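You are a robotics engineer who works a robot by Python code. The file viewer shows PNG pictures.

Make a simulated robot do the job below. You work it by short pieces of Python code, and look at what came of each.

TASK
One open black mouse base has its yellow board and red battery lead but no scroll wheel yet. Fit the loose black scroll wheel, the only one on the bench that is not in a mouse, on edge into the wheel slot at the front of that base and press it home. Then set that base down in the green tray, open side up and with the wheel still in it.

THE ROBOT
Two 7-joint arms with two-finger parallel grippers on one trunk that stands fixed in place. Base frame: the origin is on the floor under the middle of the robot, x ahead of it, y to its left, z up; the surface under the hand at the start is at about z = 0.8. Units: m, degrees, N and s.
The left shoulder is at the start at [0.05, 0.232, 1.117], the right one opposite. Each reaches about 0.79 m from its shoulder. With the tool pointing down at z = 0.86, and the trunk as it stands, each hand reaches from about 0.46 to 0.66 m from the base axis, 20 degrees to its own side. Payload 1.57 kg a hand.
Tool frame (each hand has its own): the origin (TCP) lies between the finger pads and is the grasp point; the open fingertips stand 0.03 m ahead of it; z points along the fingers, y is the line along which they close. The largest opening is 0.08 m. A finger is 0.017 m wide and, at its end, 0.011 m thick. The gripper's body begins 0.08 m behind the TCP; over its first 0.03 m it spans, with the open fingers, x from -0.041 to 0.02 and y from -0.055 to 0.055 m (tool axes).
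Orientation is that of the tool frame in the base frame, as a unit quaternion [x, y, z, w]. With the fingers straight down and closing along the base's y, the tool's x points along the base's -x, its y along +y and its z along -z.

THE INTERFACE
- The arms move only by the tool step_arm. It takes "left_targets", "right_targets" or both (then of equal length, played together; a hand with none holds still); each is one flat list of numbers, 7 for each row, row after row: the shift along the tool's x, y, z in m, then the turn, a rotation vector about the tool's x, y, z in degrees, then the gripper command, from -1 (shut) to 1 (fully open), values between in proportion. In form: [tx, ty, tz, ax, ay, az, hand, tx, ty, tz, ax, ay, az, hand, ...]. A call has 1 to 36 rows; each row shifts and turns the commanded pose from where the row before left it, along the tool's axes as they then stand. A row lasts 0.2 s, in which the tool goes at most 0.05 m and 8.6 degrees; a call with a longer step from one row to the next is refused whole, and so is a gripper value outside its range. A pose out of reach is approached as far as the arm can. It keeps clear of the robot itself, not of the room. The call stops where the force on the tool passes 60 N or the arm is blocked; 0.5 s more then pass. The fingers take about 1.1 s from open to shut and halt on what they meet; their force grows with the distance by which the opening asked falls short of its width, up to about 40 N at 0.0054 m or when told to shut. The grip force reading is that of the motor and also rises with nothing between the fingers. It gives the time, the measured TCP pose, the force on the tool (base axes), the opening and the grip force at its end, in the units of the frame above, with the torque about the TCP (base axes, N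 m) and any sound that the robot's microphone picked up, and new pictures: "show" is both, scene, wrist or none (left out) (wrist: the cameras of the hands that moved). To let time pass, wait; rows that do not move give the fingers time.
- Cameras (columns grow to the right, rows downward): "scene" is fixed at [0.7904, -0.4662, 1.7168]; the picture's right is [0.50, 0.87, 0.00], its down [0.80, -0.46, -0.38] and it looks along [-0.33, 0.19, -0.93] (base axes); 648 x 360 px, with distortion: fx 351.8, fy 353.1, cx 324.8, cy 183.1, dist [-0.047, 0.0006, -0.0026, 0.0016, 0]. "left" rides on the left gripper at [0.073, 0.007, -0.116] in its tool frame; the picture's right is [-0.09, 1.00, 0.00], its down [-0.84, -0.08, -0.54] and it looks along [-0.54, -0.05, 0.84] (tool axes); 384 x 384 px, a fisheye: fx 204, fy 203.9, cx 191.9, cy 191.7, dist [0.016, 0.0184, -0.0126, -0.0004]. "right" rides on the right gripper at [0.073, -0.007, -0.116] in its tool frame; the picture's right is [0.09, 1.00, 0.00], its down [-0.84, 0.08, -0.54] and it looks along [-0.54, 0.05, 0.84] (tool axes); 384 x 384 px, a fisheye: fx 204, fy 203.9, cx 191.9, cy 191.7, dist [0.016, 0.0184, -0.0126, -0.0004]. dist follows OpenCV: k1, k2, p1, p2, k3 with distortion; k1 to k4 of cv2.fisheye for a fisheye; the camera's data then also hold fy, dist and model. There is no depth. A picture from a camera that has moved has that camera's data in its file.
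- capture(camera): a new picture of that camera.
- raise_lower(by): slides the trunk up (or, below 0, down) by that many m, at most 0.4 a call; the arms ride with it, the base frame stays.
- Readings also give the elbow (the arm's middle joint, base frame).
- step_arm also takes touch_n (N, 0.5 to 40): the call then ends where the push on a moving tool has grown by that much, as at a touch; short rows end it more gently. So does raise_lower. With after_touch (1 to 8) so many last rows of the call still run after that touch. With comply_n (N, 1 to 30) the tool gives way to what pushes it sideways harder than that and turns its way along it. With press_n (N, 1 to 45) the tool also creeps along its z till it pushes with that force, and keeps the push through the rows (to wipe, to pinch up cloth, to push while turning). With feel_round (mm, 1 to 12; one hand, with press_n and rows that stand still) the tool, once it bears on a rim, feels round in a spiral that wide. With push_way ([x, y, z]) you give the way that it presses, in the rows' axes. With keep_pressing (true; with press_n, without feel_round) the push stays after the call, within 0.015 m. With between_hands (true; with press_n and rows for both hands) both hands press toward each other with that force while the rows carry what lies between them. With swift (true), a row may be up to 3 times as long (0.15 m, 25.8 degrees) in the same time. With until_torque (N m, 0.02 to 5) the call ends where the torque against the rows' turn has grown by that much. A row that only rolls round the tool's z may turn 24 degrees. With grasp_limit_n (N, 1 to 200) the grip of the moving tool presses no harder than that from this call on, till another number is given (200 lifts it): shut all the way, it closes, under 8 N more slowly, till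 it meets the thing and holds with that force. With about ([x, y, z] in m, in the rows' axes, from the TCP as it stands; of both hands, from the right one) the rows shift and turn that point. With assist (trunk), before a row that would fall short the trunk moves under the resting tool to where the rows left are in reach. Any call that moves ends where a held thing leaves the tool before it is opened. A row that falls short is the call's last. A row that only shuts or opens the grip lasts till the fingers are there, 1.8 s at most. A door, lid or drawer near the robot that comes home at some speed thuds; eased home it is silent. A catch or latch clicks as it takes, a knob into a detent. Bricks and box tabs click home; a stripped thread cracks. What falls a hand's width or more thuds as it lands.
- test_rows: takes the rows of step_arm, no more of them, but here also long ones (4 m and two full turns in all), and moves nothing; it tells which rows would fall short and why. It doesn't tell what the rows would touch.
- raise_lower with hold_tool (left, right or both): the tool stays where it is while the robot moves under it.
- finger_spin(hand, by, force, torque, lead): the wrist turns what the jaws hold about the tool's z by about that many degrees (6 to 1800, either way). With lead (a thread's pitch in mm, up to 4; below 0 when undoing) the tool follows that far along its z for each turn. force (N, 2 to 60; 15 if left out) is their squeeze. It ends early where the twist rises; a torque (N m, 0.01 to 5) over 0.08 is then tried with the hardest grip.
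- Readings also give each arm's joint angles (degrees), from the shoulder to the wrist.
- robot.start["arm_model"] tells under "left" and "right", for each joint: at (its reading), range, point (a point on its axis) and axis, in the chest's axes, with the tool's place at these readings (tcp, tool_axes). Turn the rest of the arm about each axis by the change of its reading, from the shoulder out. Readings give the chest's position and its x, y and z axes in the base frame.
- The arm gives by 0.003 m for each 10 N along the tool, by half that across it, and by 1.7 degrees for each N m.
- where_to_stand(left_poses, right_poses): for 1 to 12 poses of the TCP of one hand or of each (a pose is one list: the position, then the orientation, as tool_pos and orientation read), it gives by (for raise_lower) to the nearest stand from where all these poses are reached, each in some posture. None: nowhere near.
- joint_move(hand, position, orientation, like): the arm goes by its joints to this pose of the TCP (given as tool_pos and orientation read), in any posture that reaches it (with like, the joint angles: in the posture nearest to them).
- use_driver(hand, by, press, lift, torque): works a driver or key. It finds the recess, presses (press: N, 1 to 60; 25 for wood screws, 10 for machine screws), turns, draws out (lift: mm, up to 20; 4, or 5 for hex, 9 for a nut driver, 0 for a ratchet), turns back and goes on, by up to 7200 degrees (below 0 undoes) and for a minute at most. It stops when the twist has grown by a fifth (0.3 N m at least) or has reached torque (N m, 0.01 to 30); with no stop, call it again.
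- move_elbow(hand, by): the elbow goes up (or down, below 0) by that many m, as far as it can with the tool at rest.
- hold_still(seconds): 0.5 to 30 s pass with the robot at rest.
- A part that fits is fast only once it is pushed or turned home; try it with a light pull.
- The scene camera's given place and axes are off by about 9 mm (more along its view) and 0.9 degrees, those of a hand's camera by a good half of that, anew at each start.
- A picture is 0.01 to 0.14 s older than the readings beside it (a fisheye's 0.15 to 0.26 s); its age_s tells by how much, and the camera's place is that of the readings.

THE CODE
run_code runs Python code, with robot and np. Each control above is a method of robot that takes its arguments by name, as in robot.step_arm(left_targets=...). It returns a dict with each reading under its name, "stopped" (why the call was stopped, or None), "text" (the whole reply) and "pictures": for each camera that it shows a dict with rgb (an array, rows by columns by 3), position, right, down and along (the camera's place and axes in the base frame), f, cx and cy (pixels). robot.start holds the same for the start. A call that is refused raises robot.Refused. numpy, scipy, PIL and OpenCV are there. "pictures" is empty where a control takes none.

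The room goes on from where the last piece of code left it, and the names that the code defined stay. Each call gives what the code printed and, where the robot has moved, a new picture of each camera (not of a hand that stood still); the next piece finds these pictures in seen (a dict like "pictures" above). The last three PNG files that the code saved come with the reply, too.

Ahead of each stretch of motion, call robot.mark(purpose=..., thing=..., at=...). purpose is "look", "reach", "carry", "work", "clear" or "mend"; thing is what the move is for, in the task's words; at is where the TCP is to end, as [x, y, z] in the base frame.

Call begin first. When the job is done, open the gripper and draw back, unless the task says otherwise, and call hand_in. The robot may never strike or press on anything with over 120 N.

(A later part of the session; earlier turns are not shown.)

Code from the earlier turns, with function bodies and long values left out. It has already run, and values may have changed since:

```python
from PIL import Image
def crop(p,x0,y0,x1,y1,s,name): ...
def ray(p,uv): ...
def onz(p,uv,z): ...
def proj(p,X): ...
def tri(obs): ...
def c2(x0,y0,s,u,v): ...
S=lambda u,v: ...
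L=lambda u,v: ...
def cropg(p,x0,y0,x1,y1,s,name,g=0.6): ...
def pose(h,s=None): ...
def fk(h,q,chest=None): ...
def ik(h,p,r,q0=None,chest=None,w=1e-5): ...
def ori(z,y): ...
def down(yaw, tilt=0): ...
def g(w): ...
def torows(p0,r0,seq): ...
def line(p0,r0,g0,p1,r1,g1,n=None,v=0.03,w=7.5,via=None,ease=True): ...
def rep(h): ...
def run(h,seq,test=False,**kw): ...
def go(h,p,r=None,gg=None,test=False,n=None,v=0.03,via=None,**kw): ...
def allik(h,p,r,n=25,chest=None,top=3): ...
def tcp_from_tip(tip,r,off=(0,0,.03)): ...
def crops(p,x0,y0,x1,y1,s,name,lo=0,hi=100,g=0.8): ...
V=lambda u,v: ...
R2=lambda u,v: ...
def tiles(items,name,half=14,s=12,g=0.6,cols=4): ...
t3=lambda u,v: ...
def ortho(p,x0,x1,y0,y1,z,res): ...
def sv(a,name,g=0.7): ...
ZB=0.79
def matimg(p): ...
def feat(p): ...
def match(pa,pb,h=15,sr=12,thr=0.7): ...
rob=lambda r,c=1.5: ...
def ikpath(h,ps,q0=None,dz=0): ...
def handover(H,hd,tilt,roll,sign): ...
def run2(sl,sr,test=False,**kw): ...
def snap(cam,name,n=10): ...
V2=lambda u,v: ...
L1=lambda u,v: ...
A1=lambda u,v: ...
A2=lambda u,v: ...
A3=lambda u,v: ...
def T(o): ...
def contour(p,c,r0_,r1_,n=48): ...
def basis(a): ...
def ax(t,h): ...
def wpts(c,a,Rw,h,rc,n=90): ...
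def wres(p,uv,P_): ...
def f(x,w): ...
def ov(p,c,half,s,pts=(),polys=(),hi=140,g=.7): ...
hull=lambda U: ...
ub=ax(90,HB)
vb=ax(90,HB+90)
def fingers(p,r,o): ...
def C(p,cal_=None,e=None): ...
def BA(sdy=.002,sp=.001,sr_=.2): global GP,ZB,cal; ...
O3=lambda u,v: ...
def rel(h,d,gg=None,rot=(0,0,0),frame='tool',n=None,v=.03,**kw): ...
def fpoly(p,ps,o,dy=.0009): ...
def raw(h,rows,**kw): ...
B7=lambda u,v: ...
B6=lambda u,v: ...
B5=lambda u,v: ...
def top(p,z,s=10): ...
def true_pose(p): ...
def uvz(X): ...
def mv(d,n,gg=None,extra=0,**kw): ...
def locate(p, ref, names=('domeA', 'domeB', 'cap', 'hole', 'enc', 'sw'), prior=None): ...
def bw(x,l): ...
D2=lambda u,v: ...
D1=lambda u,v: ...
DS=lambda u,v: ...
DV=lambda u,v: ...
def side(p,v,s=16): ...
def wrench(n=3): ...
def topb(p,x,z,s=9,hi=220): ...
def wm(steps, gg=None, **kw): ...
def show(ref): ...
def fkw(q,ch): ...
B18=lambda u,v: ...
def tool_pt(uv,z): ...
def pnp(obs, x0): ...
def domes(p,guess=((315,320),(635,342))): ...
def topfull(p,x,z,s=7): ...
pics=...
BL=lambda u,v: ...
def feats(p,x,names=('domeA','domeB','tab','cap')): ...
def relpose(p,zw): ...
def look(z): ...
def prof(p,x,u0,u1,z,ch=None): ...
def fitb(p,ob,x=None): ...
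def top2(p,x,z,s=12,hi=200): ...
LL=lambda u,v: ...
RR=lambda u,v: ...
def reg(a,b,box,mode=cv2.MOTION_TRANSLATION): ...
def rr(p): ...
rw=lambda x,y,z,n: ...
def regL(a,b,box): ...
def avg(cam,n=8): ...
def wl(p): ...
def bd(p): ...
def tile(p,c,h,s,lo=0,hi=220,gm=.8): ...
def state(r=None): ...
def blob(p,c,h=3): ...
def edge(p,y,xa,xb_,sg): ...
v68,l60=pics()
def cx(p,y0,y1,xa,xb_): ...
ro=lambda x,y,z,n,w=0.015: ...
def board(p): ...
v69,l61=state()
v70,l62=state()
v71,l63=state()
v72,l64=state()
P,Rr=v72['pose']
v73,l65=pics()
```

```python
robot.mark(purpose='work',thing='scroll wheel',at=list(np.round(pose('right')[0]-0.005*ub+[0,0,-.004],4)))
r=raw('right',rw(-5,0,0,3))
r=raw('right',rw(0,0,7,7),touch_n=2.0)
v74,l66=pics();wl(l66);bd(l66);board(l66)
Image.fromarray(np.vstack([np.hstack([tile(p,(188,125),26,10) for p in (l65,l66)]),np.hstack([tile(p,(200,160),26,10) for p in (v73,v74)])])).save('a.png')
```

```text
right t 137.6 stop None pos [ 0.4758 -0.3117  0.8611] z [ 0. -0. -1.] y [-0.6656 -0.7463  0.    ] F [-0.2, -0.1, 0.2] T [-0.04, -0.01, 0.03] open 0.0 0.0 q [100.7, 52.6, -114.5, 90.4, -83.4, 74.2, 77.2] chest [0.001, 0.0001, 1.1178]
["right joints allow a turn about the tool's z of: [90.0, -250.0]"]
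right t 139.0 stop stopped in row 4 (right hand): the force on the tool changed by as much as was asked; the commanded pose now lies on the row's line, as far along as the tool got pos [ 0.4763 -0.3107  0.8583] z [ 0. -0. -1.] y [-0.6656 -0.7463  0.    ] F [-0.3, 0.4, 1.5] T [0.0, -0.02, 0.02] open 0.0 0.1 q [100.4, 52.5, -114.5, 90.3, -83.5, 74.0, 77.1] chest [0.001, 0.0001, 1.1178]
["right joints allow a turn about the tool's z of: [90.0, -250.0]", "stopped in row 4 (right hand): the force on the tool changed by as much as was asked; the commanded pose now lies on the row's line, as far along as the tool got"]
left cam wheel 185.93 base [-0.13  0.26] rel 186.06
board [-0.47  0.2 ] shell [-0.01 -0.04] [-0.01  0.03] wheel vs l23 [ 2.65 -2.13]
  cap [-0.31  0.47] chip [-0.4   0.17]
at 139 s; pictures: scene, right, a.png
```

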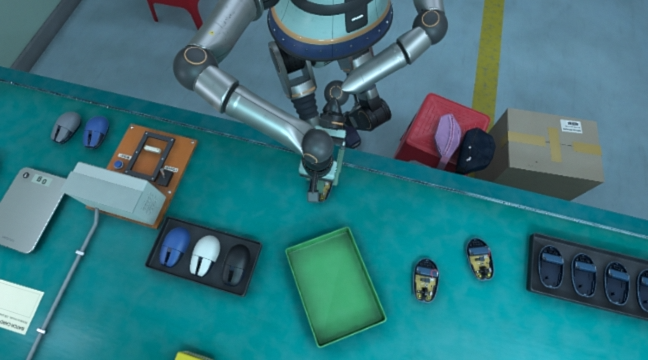

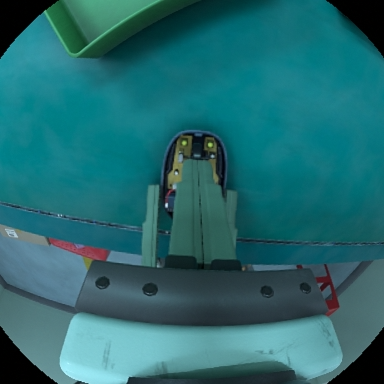

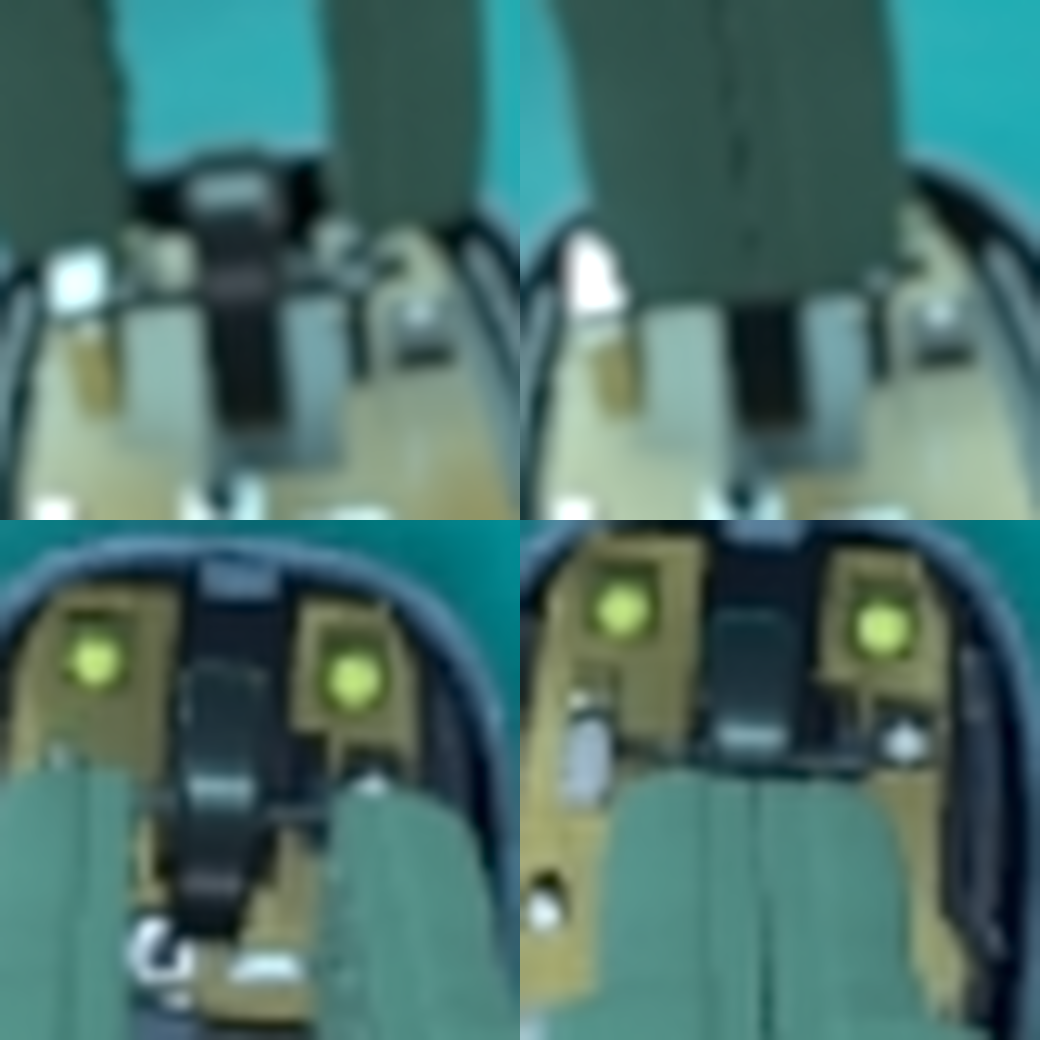

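```python
r=raw('right',rw(.6,1.5,1.0,2)+rw(.4,.6,2.4,3)+rw(0,0,0,3))
v75,l67=state();board(l67)
```

```text
right t 140.7 stop None pos [ 0.476  -0.3138  0.8581] z [ 0.0059  0.0042 -1.    ] y [-0.6651 -0.7468 -0.007 ] F [1.4, 1.8, 5.0] T [-0.01, -0.07, 0.03] open 0.0 0.9 q [100.3, 53.1, -114.4, 90.5, -83.8, 73.6, 76.9] chest [0.0008, 0.0003, 1.1179]
["right joints allow a turn about the tool's z of: [90.0, -250.0]"]
F uvz [0.52 2.23 5.16] left [ 0.46 -0.42 -0.15]
left cam wheel 186.85 base [0.23 0.24] rel 186.62
board [0.22 0.11] shell [ 0.   -0.04] [-0.   0.1] wheel vs l23 [ 0.59 -0.32]
right cam [ 0.59 -7.78] [-0.14 -7.05]
  cap [0.1  0.31] chip [0.28 0.1 ]
at 141 s; pictures: scene
```

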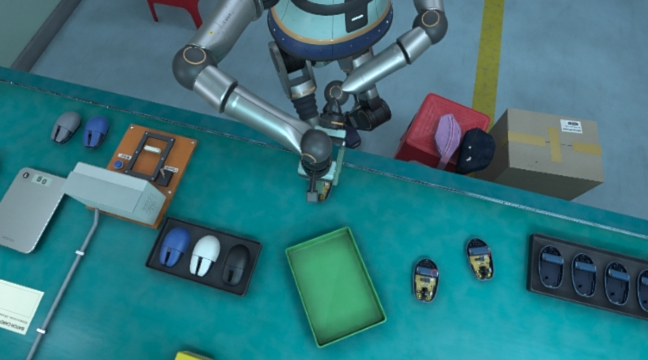

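```python
r=raw('right',rw(3,-.5,2.0,4)+rw(0,0,0,3))
v76,l68=state();board(l68)
```

```text
right t 142.2 stop None pos [ 0.4801 -0.3155  0.8574] z [ 0.0037 -0.0014 -1.    ] y [-0.6656 -0.7463 -0.0014] F [0.0, 0.4, 10.7] T [-0.02, -0.02, 0.05] open 0.0 0.1 q [100.1, 52.7, -114.3, 89.5, -83.6, 73.8, 76.3] chest [-0.0011, 0.0003, 1.117]
["right joints allow a turn about the tool's z of: [90.0, -240.0]", 'heard: snap']
F uvz [-0.66 -0.51  9.66] left [ 0.95 -0.56  0.14]
left cam wheel 186.83 base [0.17 0.16] rel 186.66
board [0.14 0.04] shell [ 0.01 -0.05] [0.01 0.1 ] wheel vs l23 [1.12 1.02]
right cam [-0.06 -4.37] [-0.92 -3.73]
  cap [0.07 0.27] chip [0.17 0.01]
at 142 s; pictures: scene
```

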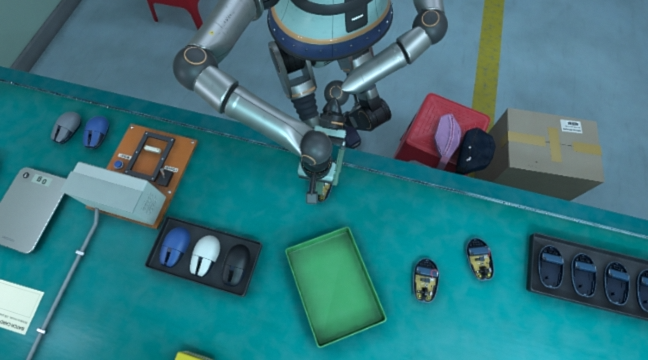

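```python
r=raw('right',rw(0.3,-1.0,0,1)+rw(3.7,0,0,4)+rw(0,0,0,2))
v77,l69=state();board(l69)
```

```text
right t 143.7 stop None pos [ 0.482  -0.318   0.8583] z [ 0.0026  0.0012 -1.    ] y [-0.6656 -0.7463 -0.0026] F [-0.6, -0.7, 9.4] T [0.07, 0.03, 0.02] open 0.0 0.3 q [99.9, 52.5, -114.1, 88.3, -83.3, 73.9, 75.3] chest [-0.001, 0.0003, 1.117]
["right joints allow a turn about the tool's z of: [100.0, -240.0]"]
F uvz [-0.49 -0.16  9.42] left [ 0.68 -0.73  0.28]
left cam wheel 186.83 base [0.16 0.17] rel 186.67
board [0.19 0.08] shell [ 0.02 -0.05] [0.01 0.1 ] wheel vs l23 [3.36 0.11]
right cam [-0.49  0.37] [-1.3   0.42]
  cap [0.08 0.27] chip [0.23 0.05]
at 144 s; pictures: scene, right
```

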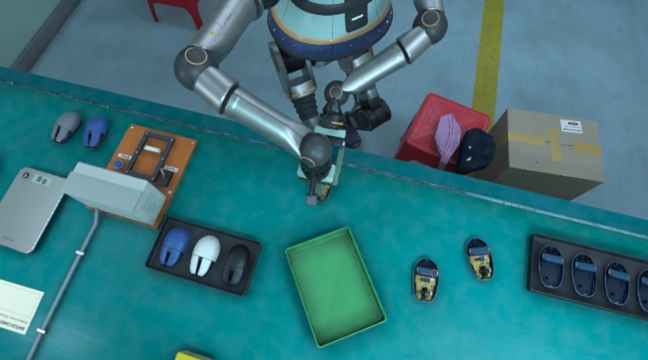

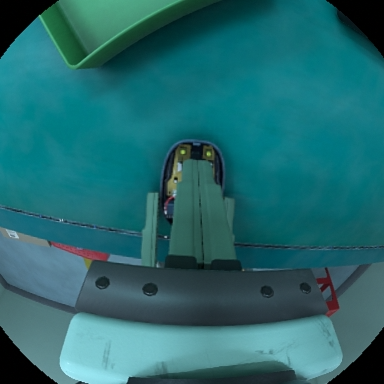

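```python
r=raw('right',rw(0.3,-.9,0,1)+rw(4.0,-.2,0,4)+rw(0,0,0,3))
v78,l70=state();board(l70)
Image.fromarray(np.vstack([np.hstack([tile(p,(188,125),26,10) for p in (l68,l69,l70)]),np.hstack([tile(p,(200,160),26,10) for p in (v76,v77,v78)])])).save('a.png')
```

```text
right t 145.4 stop None pos [ 0.4862 -0.3193  0.8568] z [ 0.0012 -0.0026 -1.    ] y [-0.6656 -0.7463  0.0012] F [-1.3, -2.2, 9.6] T [-0.01, 0.11, 0.03] open 0.0 0.5 q [99.6, 51.9, -114.0, 86.9, -83.0, 74.2, 74.5] chest [-0.0011, 0.0002, 1.117]
["right joints allow a turn about the tool's z of: [100.0, -240.0]", 'heard: pop']
F uvz [ 0.33 -2.69  9.44] left [ 0.68  0.69 -0.17]
left cam wheel 186.48 base [0.09 0.19] rel 186.39
board [-0.03  0.05] shell [ 0.   -0.05] [0.01 0.06] wheel vs l23 [ 5.72 -3.44]
right cam [-0.64  4.24] [-1.91  4.66]
  cap [-0.08  0.23] chip [0.01 0.03]
at 145 s; pictures: scene, right, a.png
```

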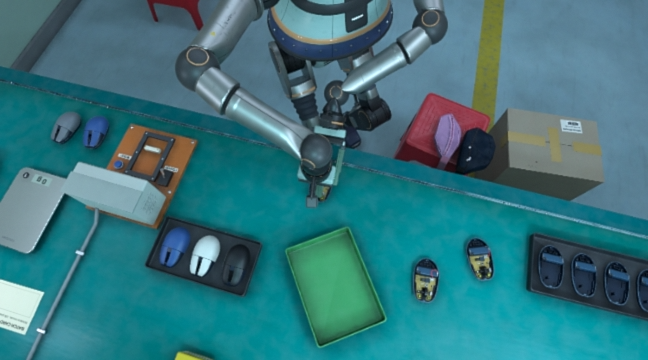

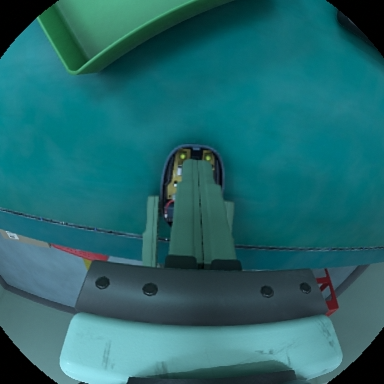

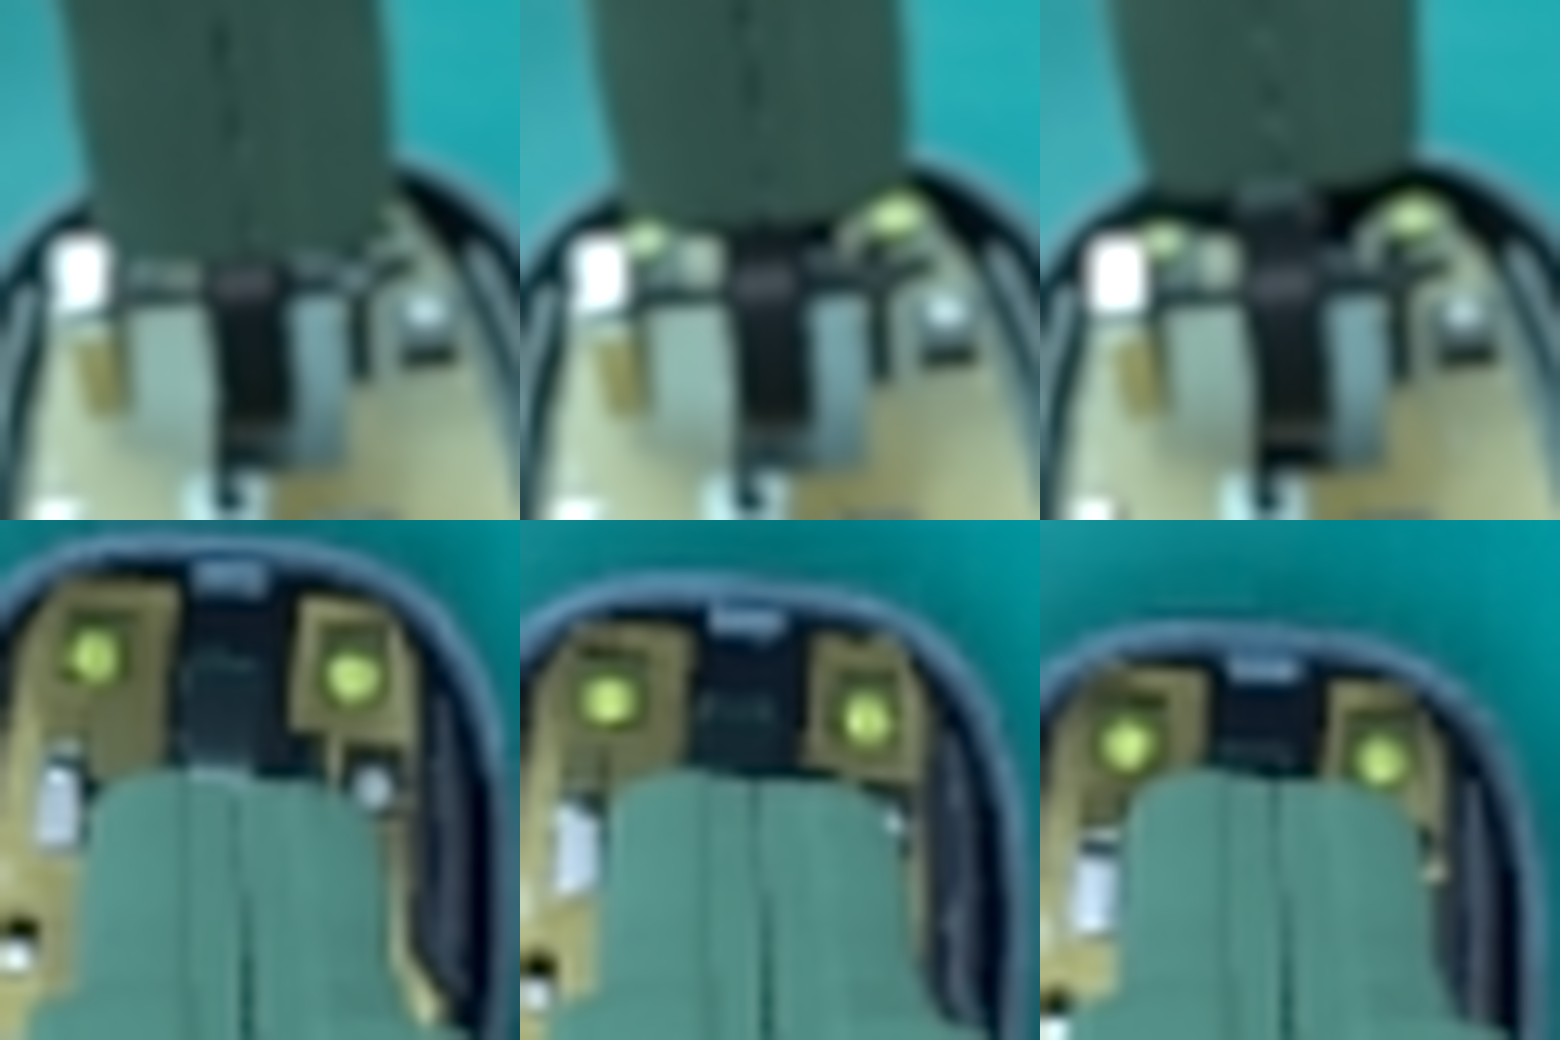

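```python
r=raw('right',rw(-.5,-.9,0,1)+rw(-5,0,0,5)+rw(0,0,0,2))
v79,l71=state();board(l71)
```

```text
right t 147.1 stop None pos [ 0.483  -0.3174  0.8575] z [ 0.003  -0.0033 -1.    ] y [-0.6656 -0.7463  0.0004] F [-1.9, -1.3, 9.1] T [-0.03, 0.05, 0.0] open 0.0 0.6 q [99.8, 52.1, -114.0, 88.4, -83.4, 74.1, 75.8] chest [-0.0011, 0.0003, 1.117]
["right joints allow a turn about the tool's z of: [100.0, -240.0]"]
F uvz [ 0.81 -2.43 10.08] left [0.38 1.12 0.21]
left cam wheel 185.8 base [-0.2   0.25] rel 186.0
board [-0.6   0.16] shell [-0.   -0.05] [ 0.01 -0.04] wheel vs l23 [2.53 0.7 ]
right cam [-0.22 -0.66] [-1.22 -0.39]
  cap [-0.34  0.45] chip [-0.59  0.13]
at 147 s; pictures: scene, right
```

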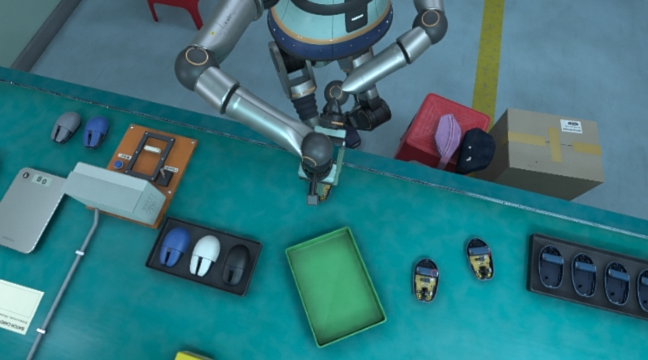

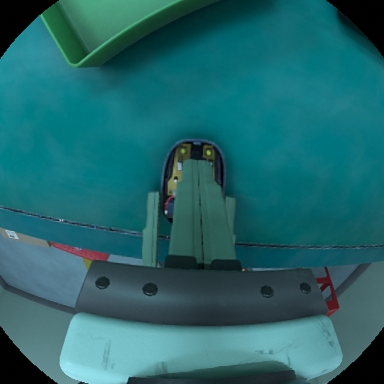

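```python
r=raw('right',rw(-.5,-.9,0,1)+rw(-6.5,0,0,6)+rw(0,0,0,2))
v80,l72=state();board(l72)
```

```text
right t 149.0 stop None pos [ 0.4781 -0.3118  0.8562] z [-0.001  -0.0082 -1.    ] y [-0.667  -0.745   0.0068] F [-2.2, -3.1, 11.6] T [-0.09, 0.05, 0.01] open 0.0 0.1 q [100.0, 52.3, -114.1, 90.0, -84.0, 74.2, 77.4] chest [-0.0011, 0.0002, 1.117]
["right joints allow a turn about the tool's z of: [90.0, -250.0]"]
F uvz [ 1.09 -4.66 10.96] left [ 0.1   2.27 -0.26]
left cam wheel 185.75 base [-0.23  0.32] rel 185.98
board [-0.77  0.23] shell [-0.03 -0.03] [ 0.01 -0.02] wheel vs l23 [ 2.41 -2.18]
right cam [ 0.21 -7.83] [-0.31 -7.5 ]
  cap [-0.46  0.63] chip [-0.7   0.16]
at 149 s; pictures: scene, right
```

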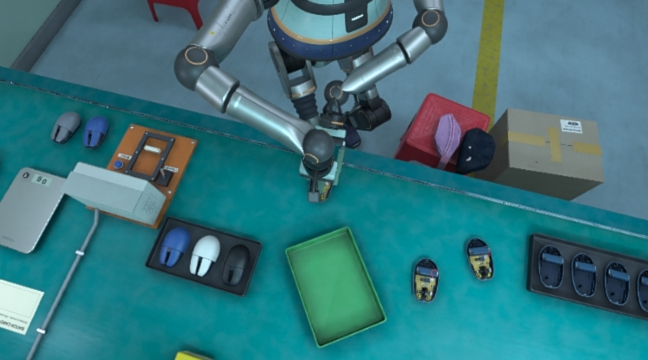

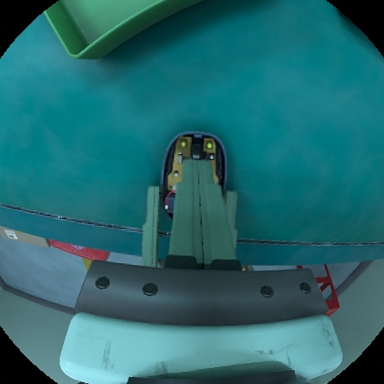

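```python
robot.mark(purpose='mend',thing='yellow board',at=[0.478,-0.3145,0.8575])
r=raw('right',rw(.5,3.0,-1.2,2)+rw(.7,1.3,-1.6,3)+rw(0,0,0,2))
v81,l73=state();board(l73)
```

```text
right t 150.5 stop None pos [ 0.4764 -0.3116  0.8577] z [ 0.0052  0.0023 -1.    ] y [-0.6651 -0.7468 -0.0052] F [0.9, 1.5, 5.2] T [0.0, -0.05, 0.01] open 0.0 0.0 q [100.1, 53.0, -114.0, 90.5, -83.9, 73.9, 77.0] chest [-0.0006, 0.0002, 1.1169]
["right joints allow a turn about the tool's z of: [90.0, -250.0]"]
F uvz [-0.41  2.04  3.46] left [-0.12 -0.34  0.13]
left cam wheel 185.93 base [-0.12  0.25] rel 186.05
board [-0.33  0.15] shell [-0.02 -0.05] [0.01 0.04] wheel vs l23 [-0.81  2.4 ]
right cam [ 0.42 -8.17] [-0.18 -7.72]
  cap [-0.32  0.47] chip [-0.23  0.12]
at 151 s; pictures: scene
```

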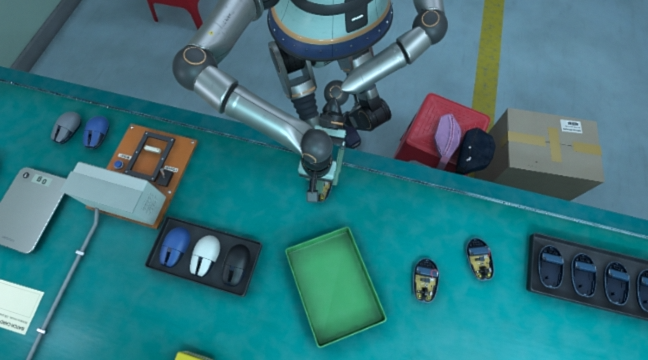

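```python
r=raw('right',rw(.4,.45,0,2)+rw(0,0,0,2))
v82,l74=state();board(l74)
```

```text
right t 151.4 stop None pos [ 0.476  -0.3146  0.8575] z [ 0.0052  0.0023 -1.    ] y [-0.6651 -0.7468 -0.0052] F [2.3, 1.9, 3.6] T [0.04, -0.06, 0.03] open 0.0 0.3 q [100.1, 53.1, -114.0, 90.5, -83.9, 73.9, 76.9] chest [-0.0006, 0.0002, 1.1169]
["right joints allow a turn about the tool's z of: [90.0, -250.0]"]
F uvz [0.12 2.4  3.02] left [ 0.05 -1.19 -0.2 ]
left cam wheel 185.93 base [-0.08  0.28] rel 186.01
board [-0.28  0.18] shell [-0.01 -0.07] [0.02 0.06] wheel vs l23 [-0.26  0.91]
right cam [ 0.14 -7.76] [-0.33 -7.15]
  cap [-0.27  0.45] chip [-0.18  0.16]
at 151 s; pictures: scene
```

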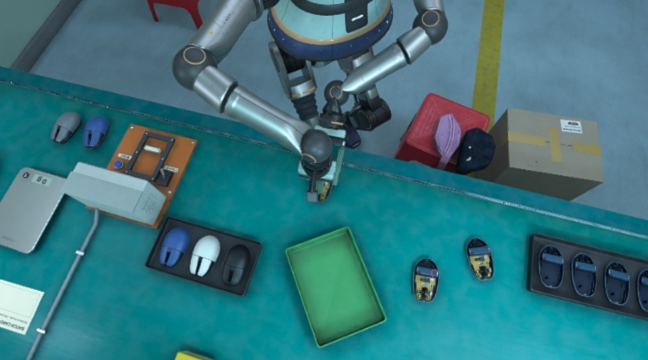

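```python
r=raw('right',rw(0,0,-.7,2)+rw(0,0,0,2))
v83,l75=state();board(l75)
```

```text
right t 152.3 stop None pos [ 0.4759 -0.3147  0.8575] z [ 0.0059  0.0042 -1.    ] y [-0.6651 -0.7468 -0.007 ] F [1.8, 1.8, 3.7] T [0.03, -0.07, 0.0] open 0.0 0.4 q [100.1, 53.1, -114.0, 90.5, -83.9, 73.9, 76.9] chest [-0.0006, 0.0002, 1.1169]
["right joints allow a turn about the tool's z of: [90.0, -250.0]"]
F uvz [0.22 2.83 3.93] left [-0.27 -1.75 -0.14]
left cam wheel 185.9 base [-0.06  0.23] rel 185.96
board [-0.28  0.17] shell [ 0.01 -0.06] [0.02 0.06] wheel vs l23 [-0.25  0.77]
right cam [ 0.3 -7.6] [-0.34 -7.06]
  cap [-0.27  0.37] chip [-0.19  0.15]
at 152 s; pictures: scene
```

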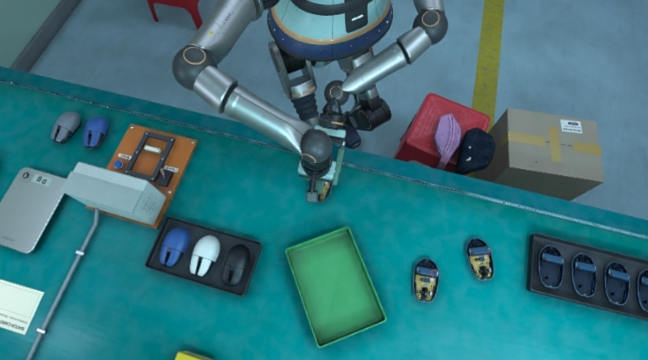

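```python
Image.fromarray(np.vstack([np.hstack([tile(p,(188,128),20,10) for p in (l66,l67,l72,l75)]),np.hstack([tile(p,(198,156),20,10) for p in (v74,v75,v80,v83)])])).save('a.png')
for n in (75,80,81,82,83):
    p=globals()['v%d'%n];print(n,reg(v74,p,(170,128,224,142)),p['pose'][0])
for n in (67,68,69,70,71,72,73,74,75):
    p=globals()['l%d'%n];print(n,'wheel low',regL(l66,p,(180,133,194,145)),'finger',regL(l66,p,(164,100,204,112)), 'finger end',regL(l66,p,(174,125,182,133)),regL(l66,p,(191,124,196,132)))
```

```text
75 [-0.52  1.4 ] [ 0.476  -0.3138  0.8581]
80 [-0.62  1.22] [ 0.4781 -0.3118  0.8562]
81 [-0.53  0.85] [ 0.4764 -0.3116  0.8577]
82 [-0.66  1.4 ] [ 0.476  -0.3146  0.8575]
83 [-0.58  1.54] [ 0.4759 -0.3147  0.8575]
67 wheel low [ 0.72 -0.42] finger [ 1.29 -2.33] finger end [0.59 0.13] [0.45 0.05]
68 wheel low [ 0.62 -1.07] finger [ 0.62 -7.22] finger end [0.55 0.31] [0.47 0.2 ]
69 wheel low [ 0.6  -0.59] finger [  0.09 -13.55] finger end [0.67 0.86] [0.45 0.24]
70 wheel low [ 0.22 -1.52] finger [ -0.82 -17.39] finger end [0.42 0.95] [0.24 0.44]
71 wheel low [-0.13  0.41] finger [ -0.88 -11.3 ] finger end [-0.06  1.03] [-0.28  0.64]
72 wheel low [-0.3   0.25] finger [-0.05 -0.49] finger end [-0.35  0.27] [-0.28  0.13]
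73 wheel low [0.09 0.39] finger [ 0.59 -0.95] finger end [0.04 0.35] [-0.    0.24]
74 wheel low [0.09 0.21] finger [ 0.87 -1.75] finger end [0.08 0.29] [-0.2   0.28]
75 wheel low [0.08 0.22] finger [ 0.9  -1.68] finger end [0.1  0.31] [-0.17  0.22]
at 152 s; pictures: a.png
```

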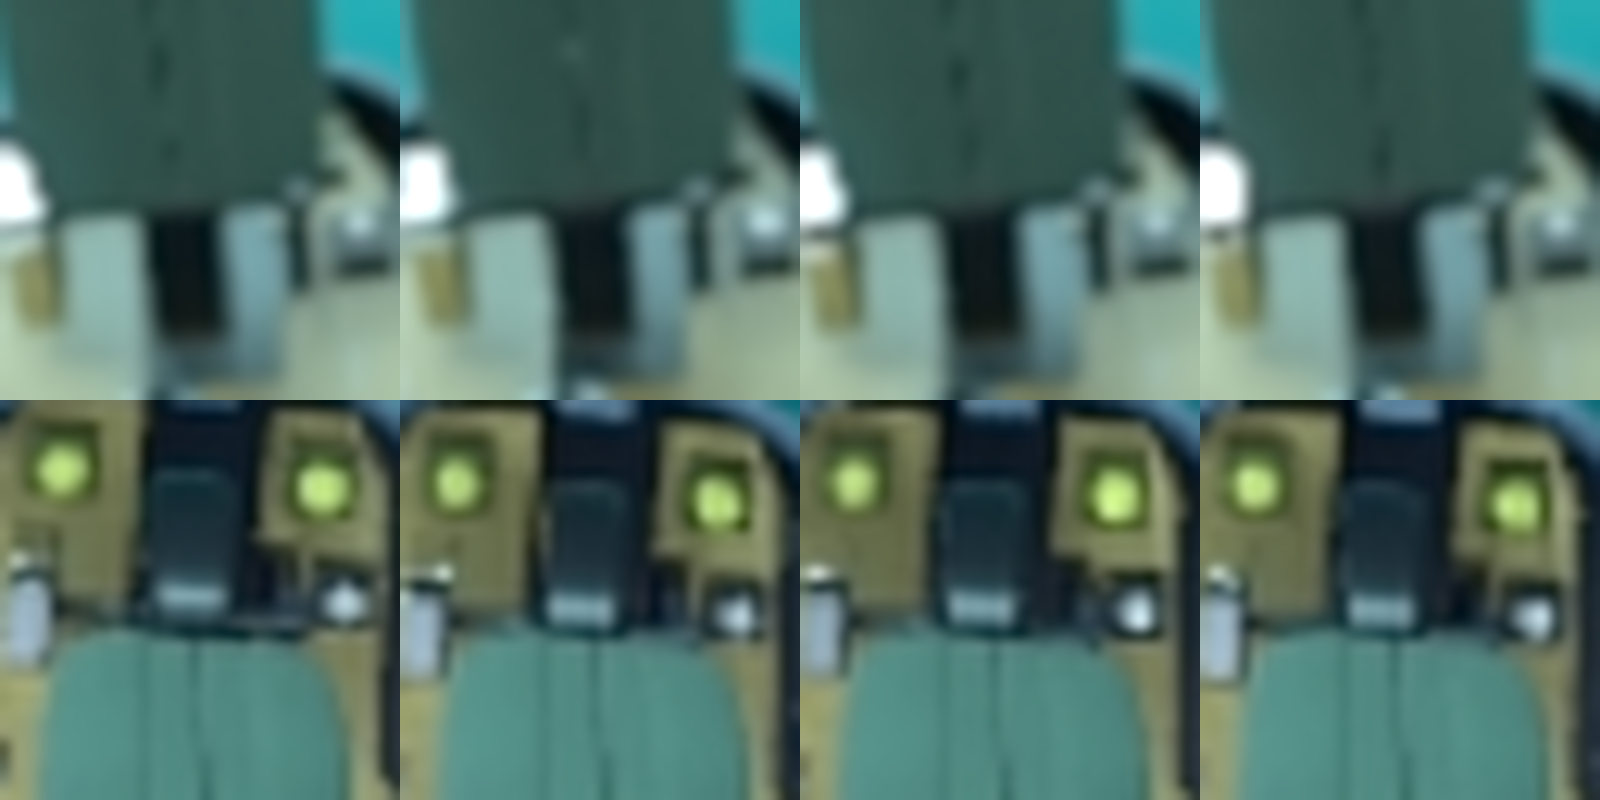

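```python
r=raw('right',rw(0,-.4,-1.1,3)+rw(0,0,0,2))
v84,l76=state();board(l76)
Image.fromarray(np.vstack([np.hstack([tile(p,(188,128),26,10) for p in (l66,l75,l76)]),np.hstack([tile(p,(198,156),26,10) for p in (v74,v83,v84)])])).save('a.png')
```

```text
right t 153.4 stop None pos [ 0.4756 -0.3149  0.8577] z [ 0.0026  0.0012 -1.    ] y [-0.6651 -0.7468 -0.0026] F [1.9, 0.8, 3.3] T [0.08, -0.04, 0.0] open 0.0 1.1 q [100.1, 53.1, -114.0, 90.4, -83.8, 74.1, 76.9] chest [-0.0006, 0.0001, 1.1169]
["right joints allow a turn about the tool's z of: [90.0, -250.0]"]
F uvz [0.06 2.45 2.53] left [-0.16 -2.11  0.13]
left cam wheel 186.13 base [-0.05  0.23] rel 186.18
board [-0.27  0.17] shell [ 0.02 -0.05] [0.02 0.05] wheel vs l23 [ 0.27 -0.7 ]
right cam [-0.39 -7.74] [-0.94 -7.17]
  cap [-0.26  0.37] chip [-0.2   0.13]
at 153 s; pictures: scene, a.png
```

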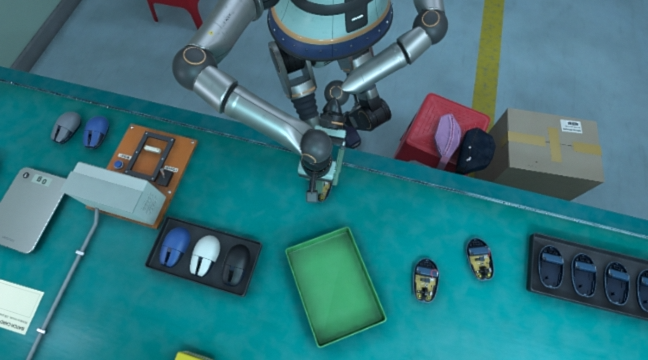

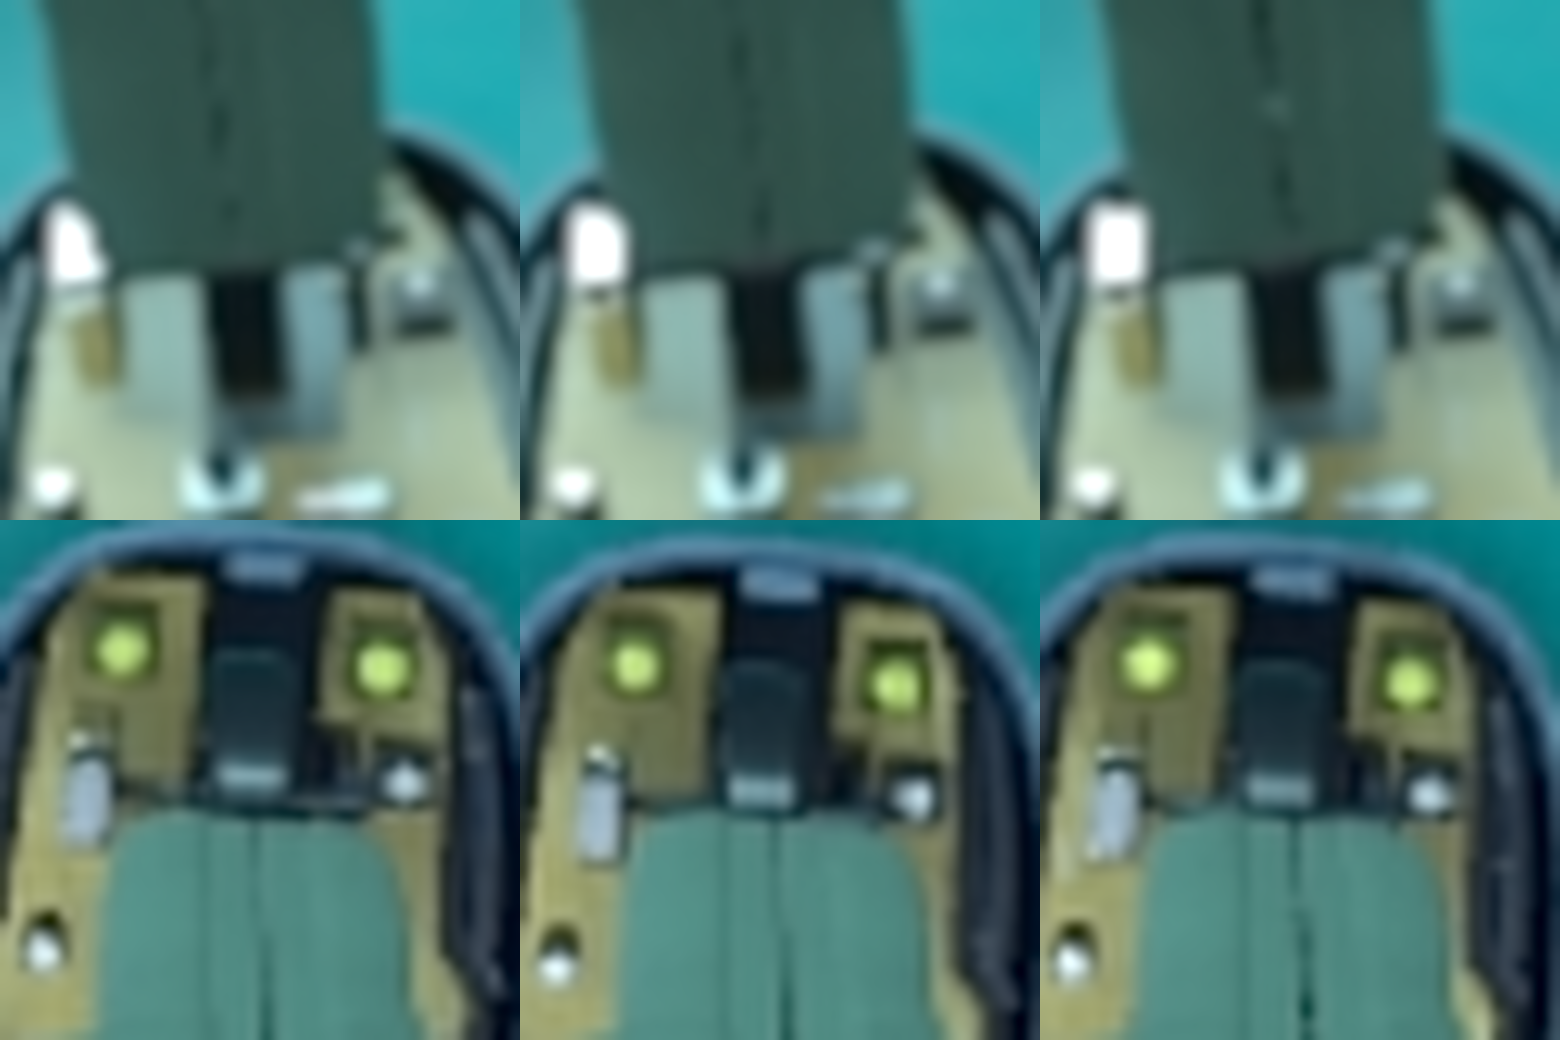

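```python
r=raw('right',rw(3,-.2,.5,4)+rw(0,0,0,2))
v85,l77=state();board(l77)
Image.fromarray(np.vstack([np.hstack([tile(p,(188,128),26,10) for p in (l68,l76,l77)]),np.hstack([tile(p,(198,156),26,10) for p in (v76,v84,v85)])])).save('a.png')
```

```text
right t 154.7 stop None pos [ 0.4792 -0.3169  0.8588] z [-0.0007 -0.0019 -1.    ] y [-0.6637 -0.748   0.0019] F [-0.4, -0.8, 1.7] T [0.01, 0.02, 0.01] open 0.0 0.8 q [99.9, 52.7, -113.9, 89.3, -83.6, 74.3, 76.2] chest [-0.0007, 0.0, 1.117]
["right joints allow a turn about the tool's z of: [90.0, -240.0]"]
F uvz [0.53 0.14 2.41] left [-0.01 -1.36 -0.25]
left cam wheel 186.68 base [-0.07  0.25] rel 186.75
board [-0.32  0.17] shell [-0.   -0.05] [0.01 0.04] wheel vs l23 [1.32 1.38]
right cam [-1.7 -4. ] [-2.25 -3.42]
  cap [-0.3   0.47] chip [-0.26  0.14]
at 155 s; pictures: scene, a.png
```

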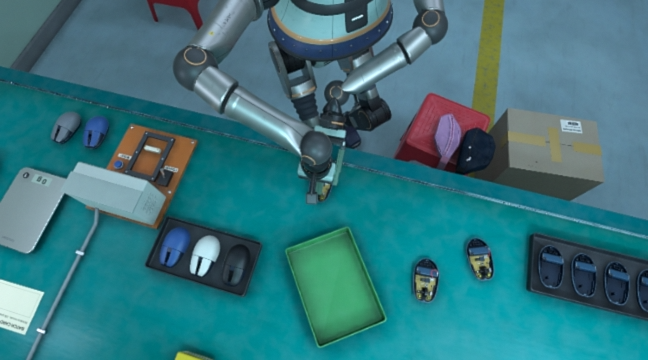

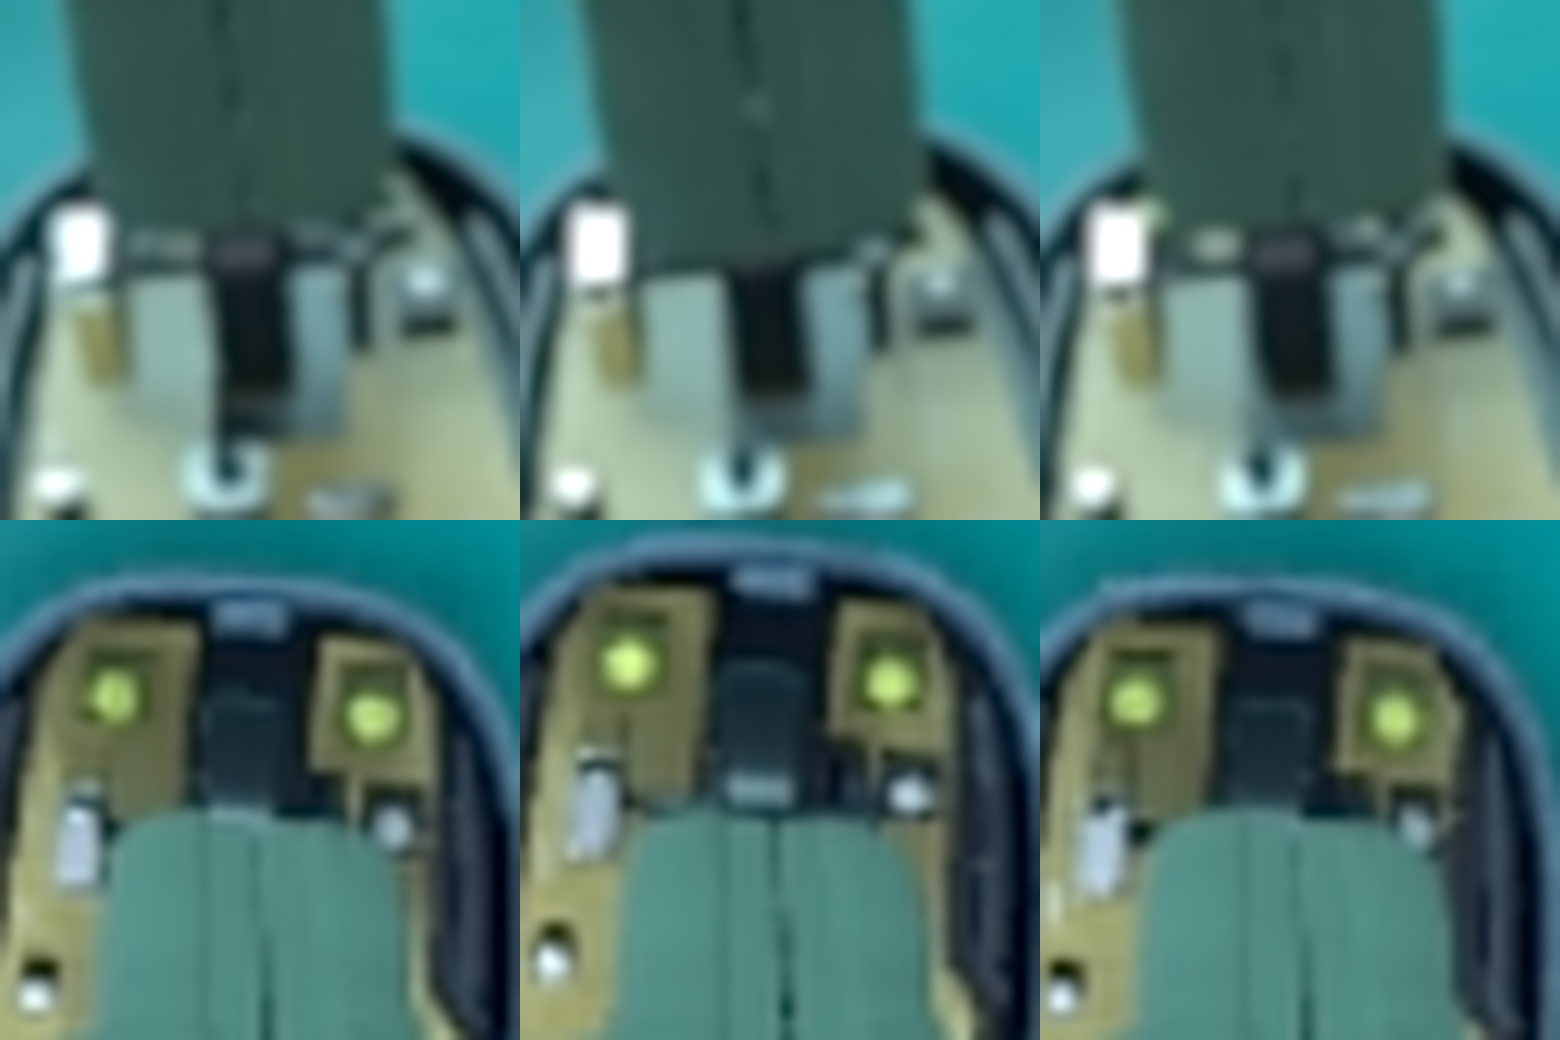

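```python
robot.mark(purpose='work',thing='scroll wheel',at=[0.481,-0.319,0.857])
r=raw('right',rw(2.5,1.3,4.6,5)+rw(0,0,0,3))
v86,l78=state();board(l78)
```

```text
right t 156.4 stop None pos [ 0.4796 -0.3165  0.857 ] z [ 0.0089  0.0009 -1.    ] y [-0.6656 -0.7463 -0.0066] F [0.9, 1.6, 9.8] T [0.05, -0.05, 0.01] open 0.0 0.6 q [99.8, 52.9, -113.8, 89.1, -83.7, 73.9, 75.7] chest [-0.001, 0.0003, 1.117]
["right joints allow a turn about the tool's z of: [100.0, -240.0]", 'heard: snap']
F uvz [-0.02  1.08  9.06] left [ 0.79 -0.93 -0.13]
left cam wheel 186.83 base [0.22 0.18] rel 186.61
board [0.2  0.02] shell [ 0.03 -0.05] [0.01 0.13] wheel vs l23 [4.35 0.86]
right cam [-1.31 -1.86] [-2.13 -1.13]
  cap [0.1  0.31] chip [0.22 0.  ]
at 156 s; pictures: scene
```

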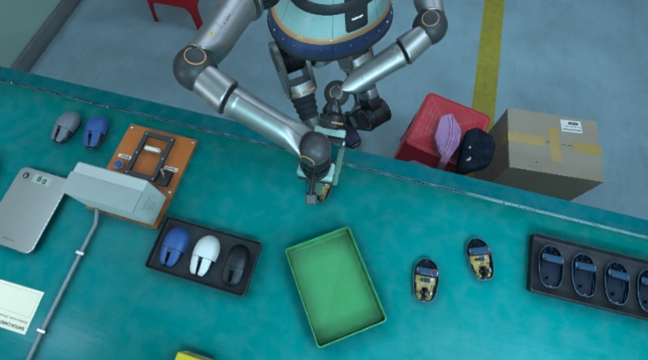

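```python
r=raw('right',rw(0,-1.0,-5.8,3)+rw(1,0,-1.7,1)+rw(3,0,0,1)+rw(.6,0,1.7,1)+rw(0,1.2,5.8,4)+rw(0,0,0,2))
v87,l79=state();board(l79)
Image.fromarray(np.vstack([np.hstack([tile(p,(188,125),26,10) for p in (l70,l78,l79)]),np.hstack([tile(p,(198,156),26,10) for p in (v78,v86,v87)])])).save('a.png')
```

```text
right t 158.9 stop None pos [ 0.4836 -0.3217  0.857 ] z [ 0.0063 -0.0003 -1.    ] y [-0.6637 -0.748  -0.004 ] F [-0.6, 0.0, 9.5] T [0.07, 0.05, 0.03] open 0.0 0.0 q [99.3, 52.6, -113.4, 87.5, -83.4, 74.2, 74.6] chest [-0.001, 0.0003, 1.117]
["right joints allow a turn about the tool's z of: [100.0, -240.0]"]
F uvz [ 0.2  -0.5   8.81] left [ 1.39 -0.14  0.22]
left cam wheel 187.0 base [0.23 0.15] rel 186.77
board [0.17 0.04] shell [ 0.02 -0.04] [0.   0.15] wheel vs l23 [ 6.08 -2.8 ]
right cam [-2.24  3.11] [-3.32  3.59]
  cap [0.07 0.31] chip [0.18 0.02]
at 159 s; pictures: scene, right, a.png
```

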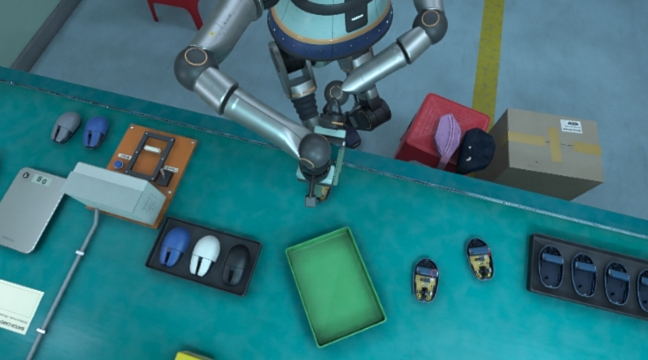

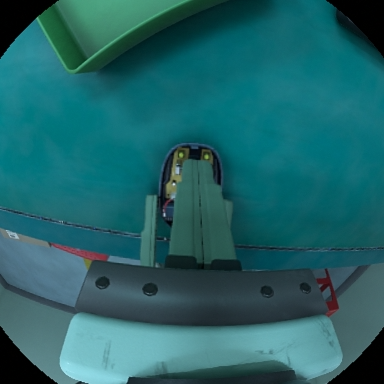

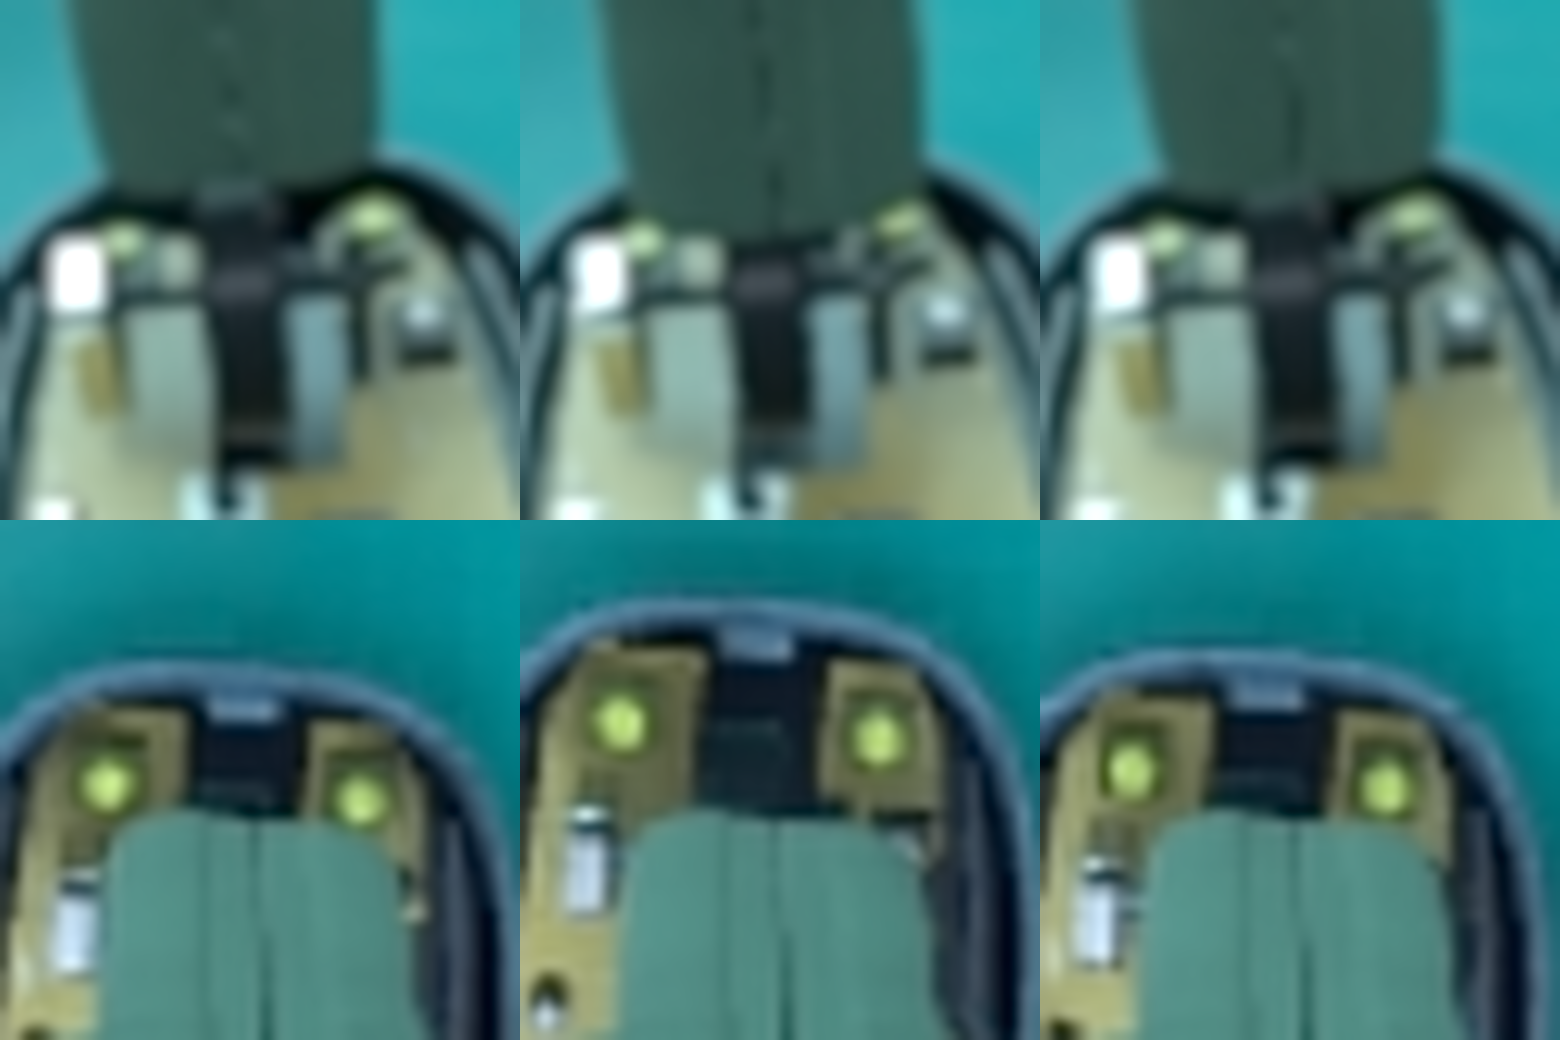

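```python
r=raw('right',rw(-1.5,.6,0,1)+rw(-11,.5,0,7)+rw(0,0,0,2))
v88,l80=state();board(l80)
```

```text
right t 161.0 stop None pos [ 0.4737 -0.3139  0.8571] z [ 0.0089  0.0009 -1.    ] y [-0.6651 -0.7468 -0.0066] F [2.5, 1.5, 8.3] T [0.03, -0.06, 0.0] open 0.0 0.0 q [99.8, 53.7, -113.6, 91.5, -84.7, 73.8, 77.5] chest [-0.0008, 0.0003, 1.1169]
["right joints allow a turn about the tool's z of: [90.0, -250.0]"]
F uvz [1.05 1.76 8.88] left [-0.08 -0.38  0.46]
left cam wheel 187.18 base [0.25 0.13] rel 186.93
board [0.2  0.06] shell [ 0.01 -0.04] [0.  0.1] wheel vs l23 [ 5.55 -0.78]
right cam [-1.61 -9.27] [-1.81 -8.56]
  cap [0.07 0.31] chip [0.22 0.03]
at 161 s; pictures: scene, right
```

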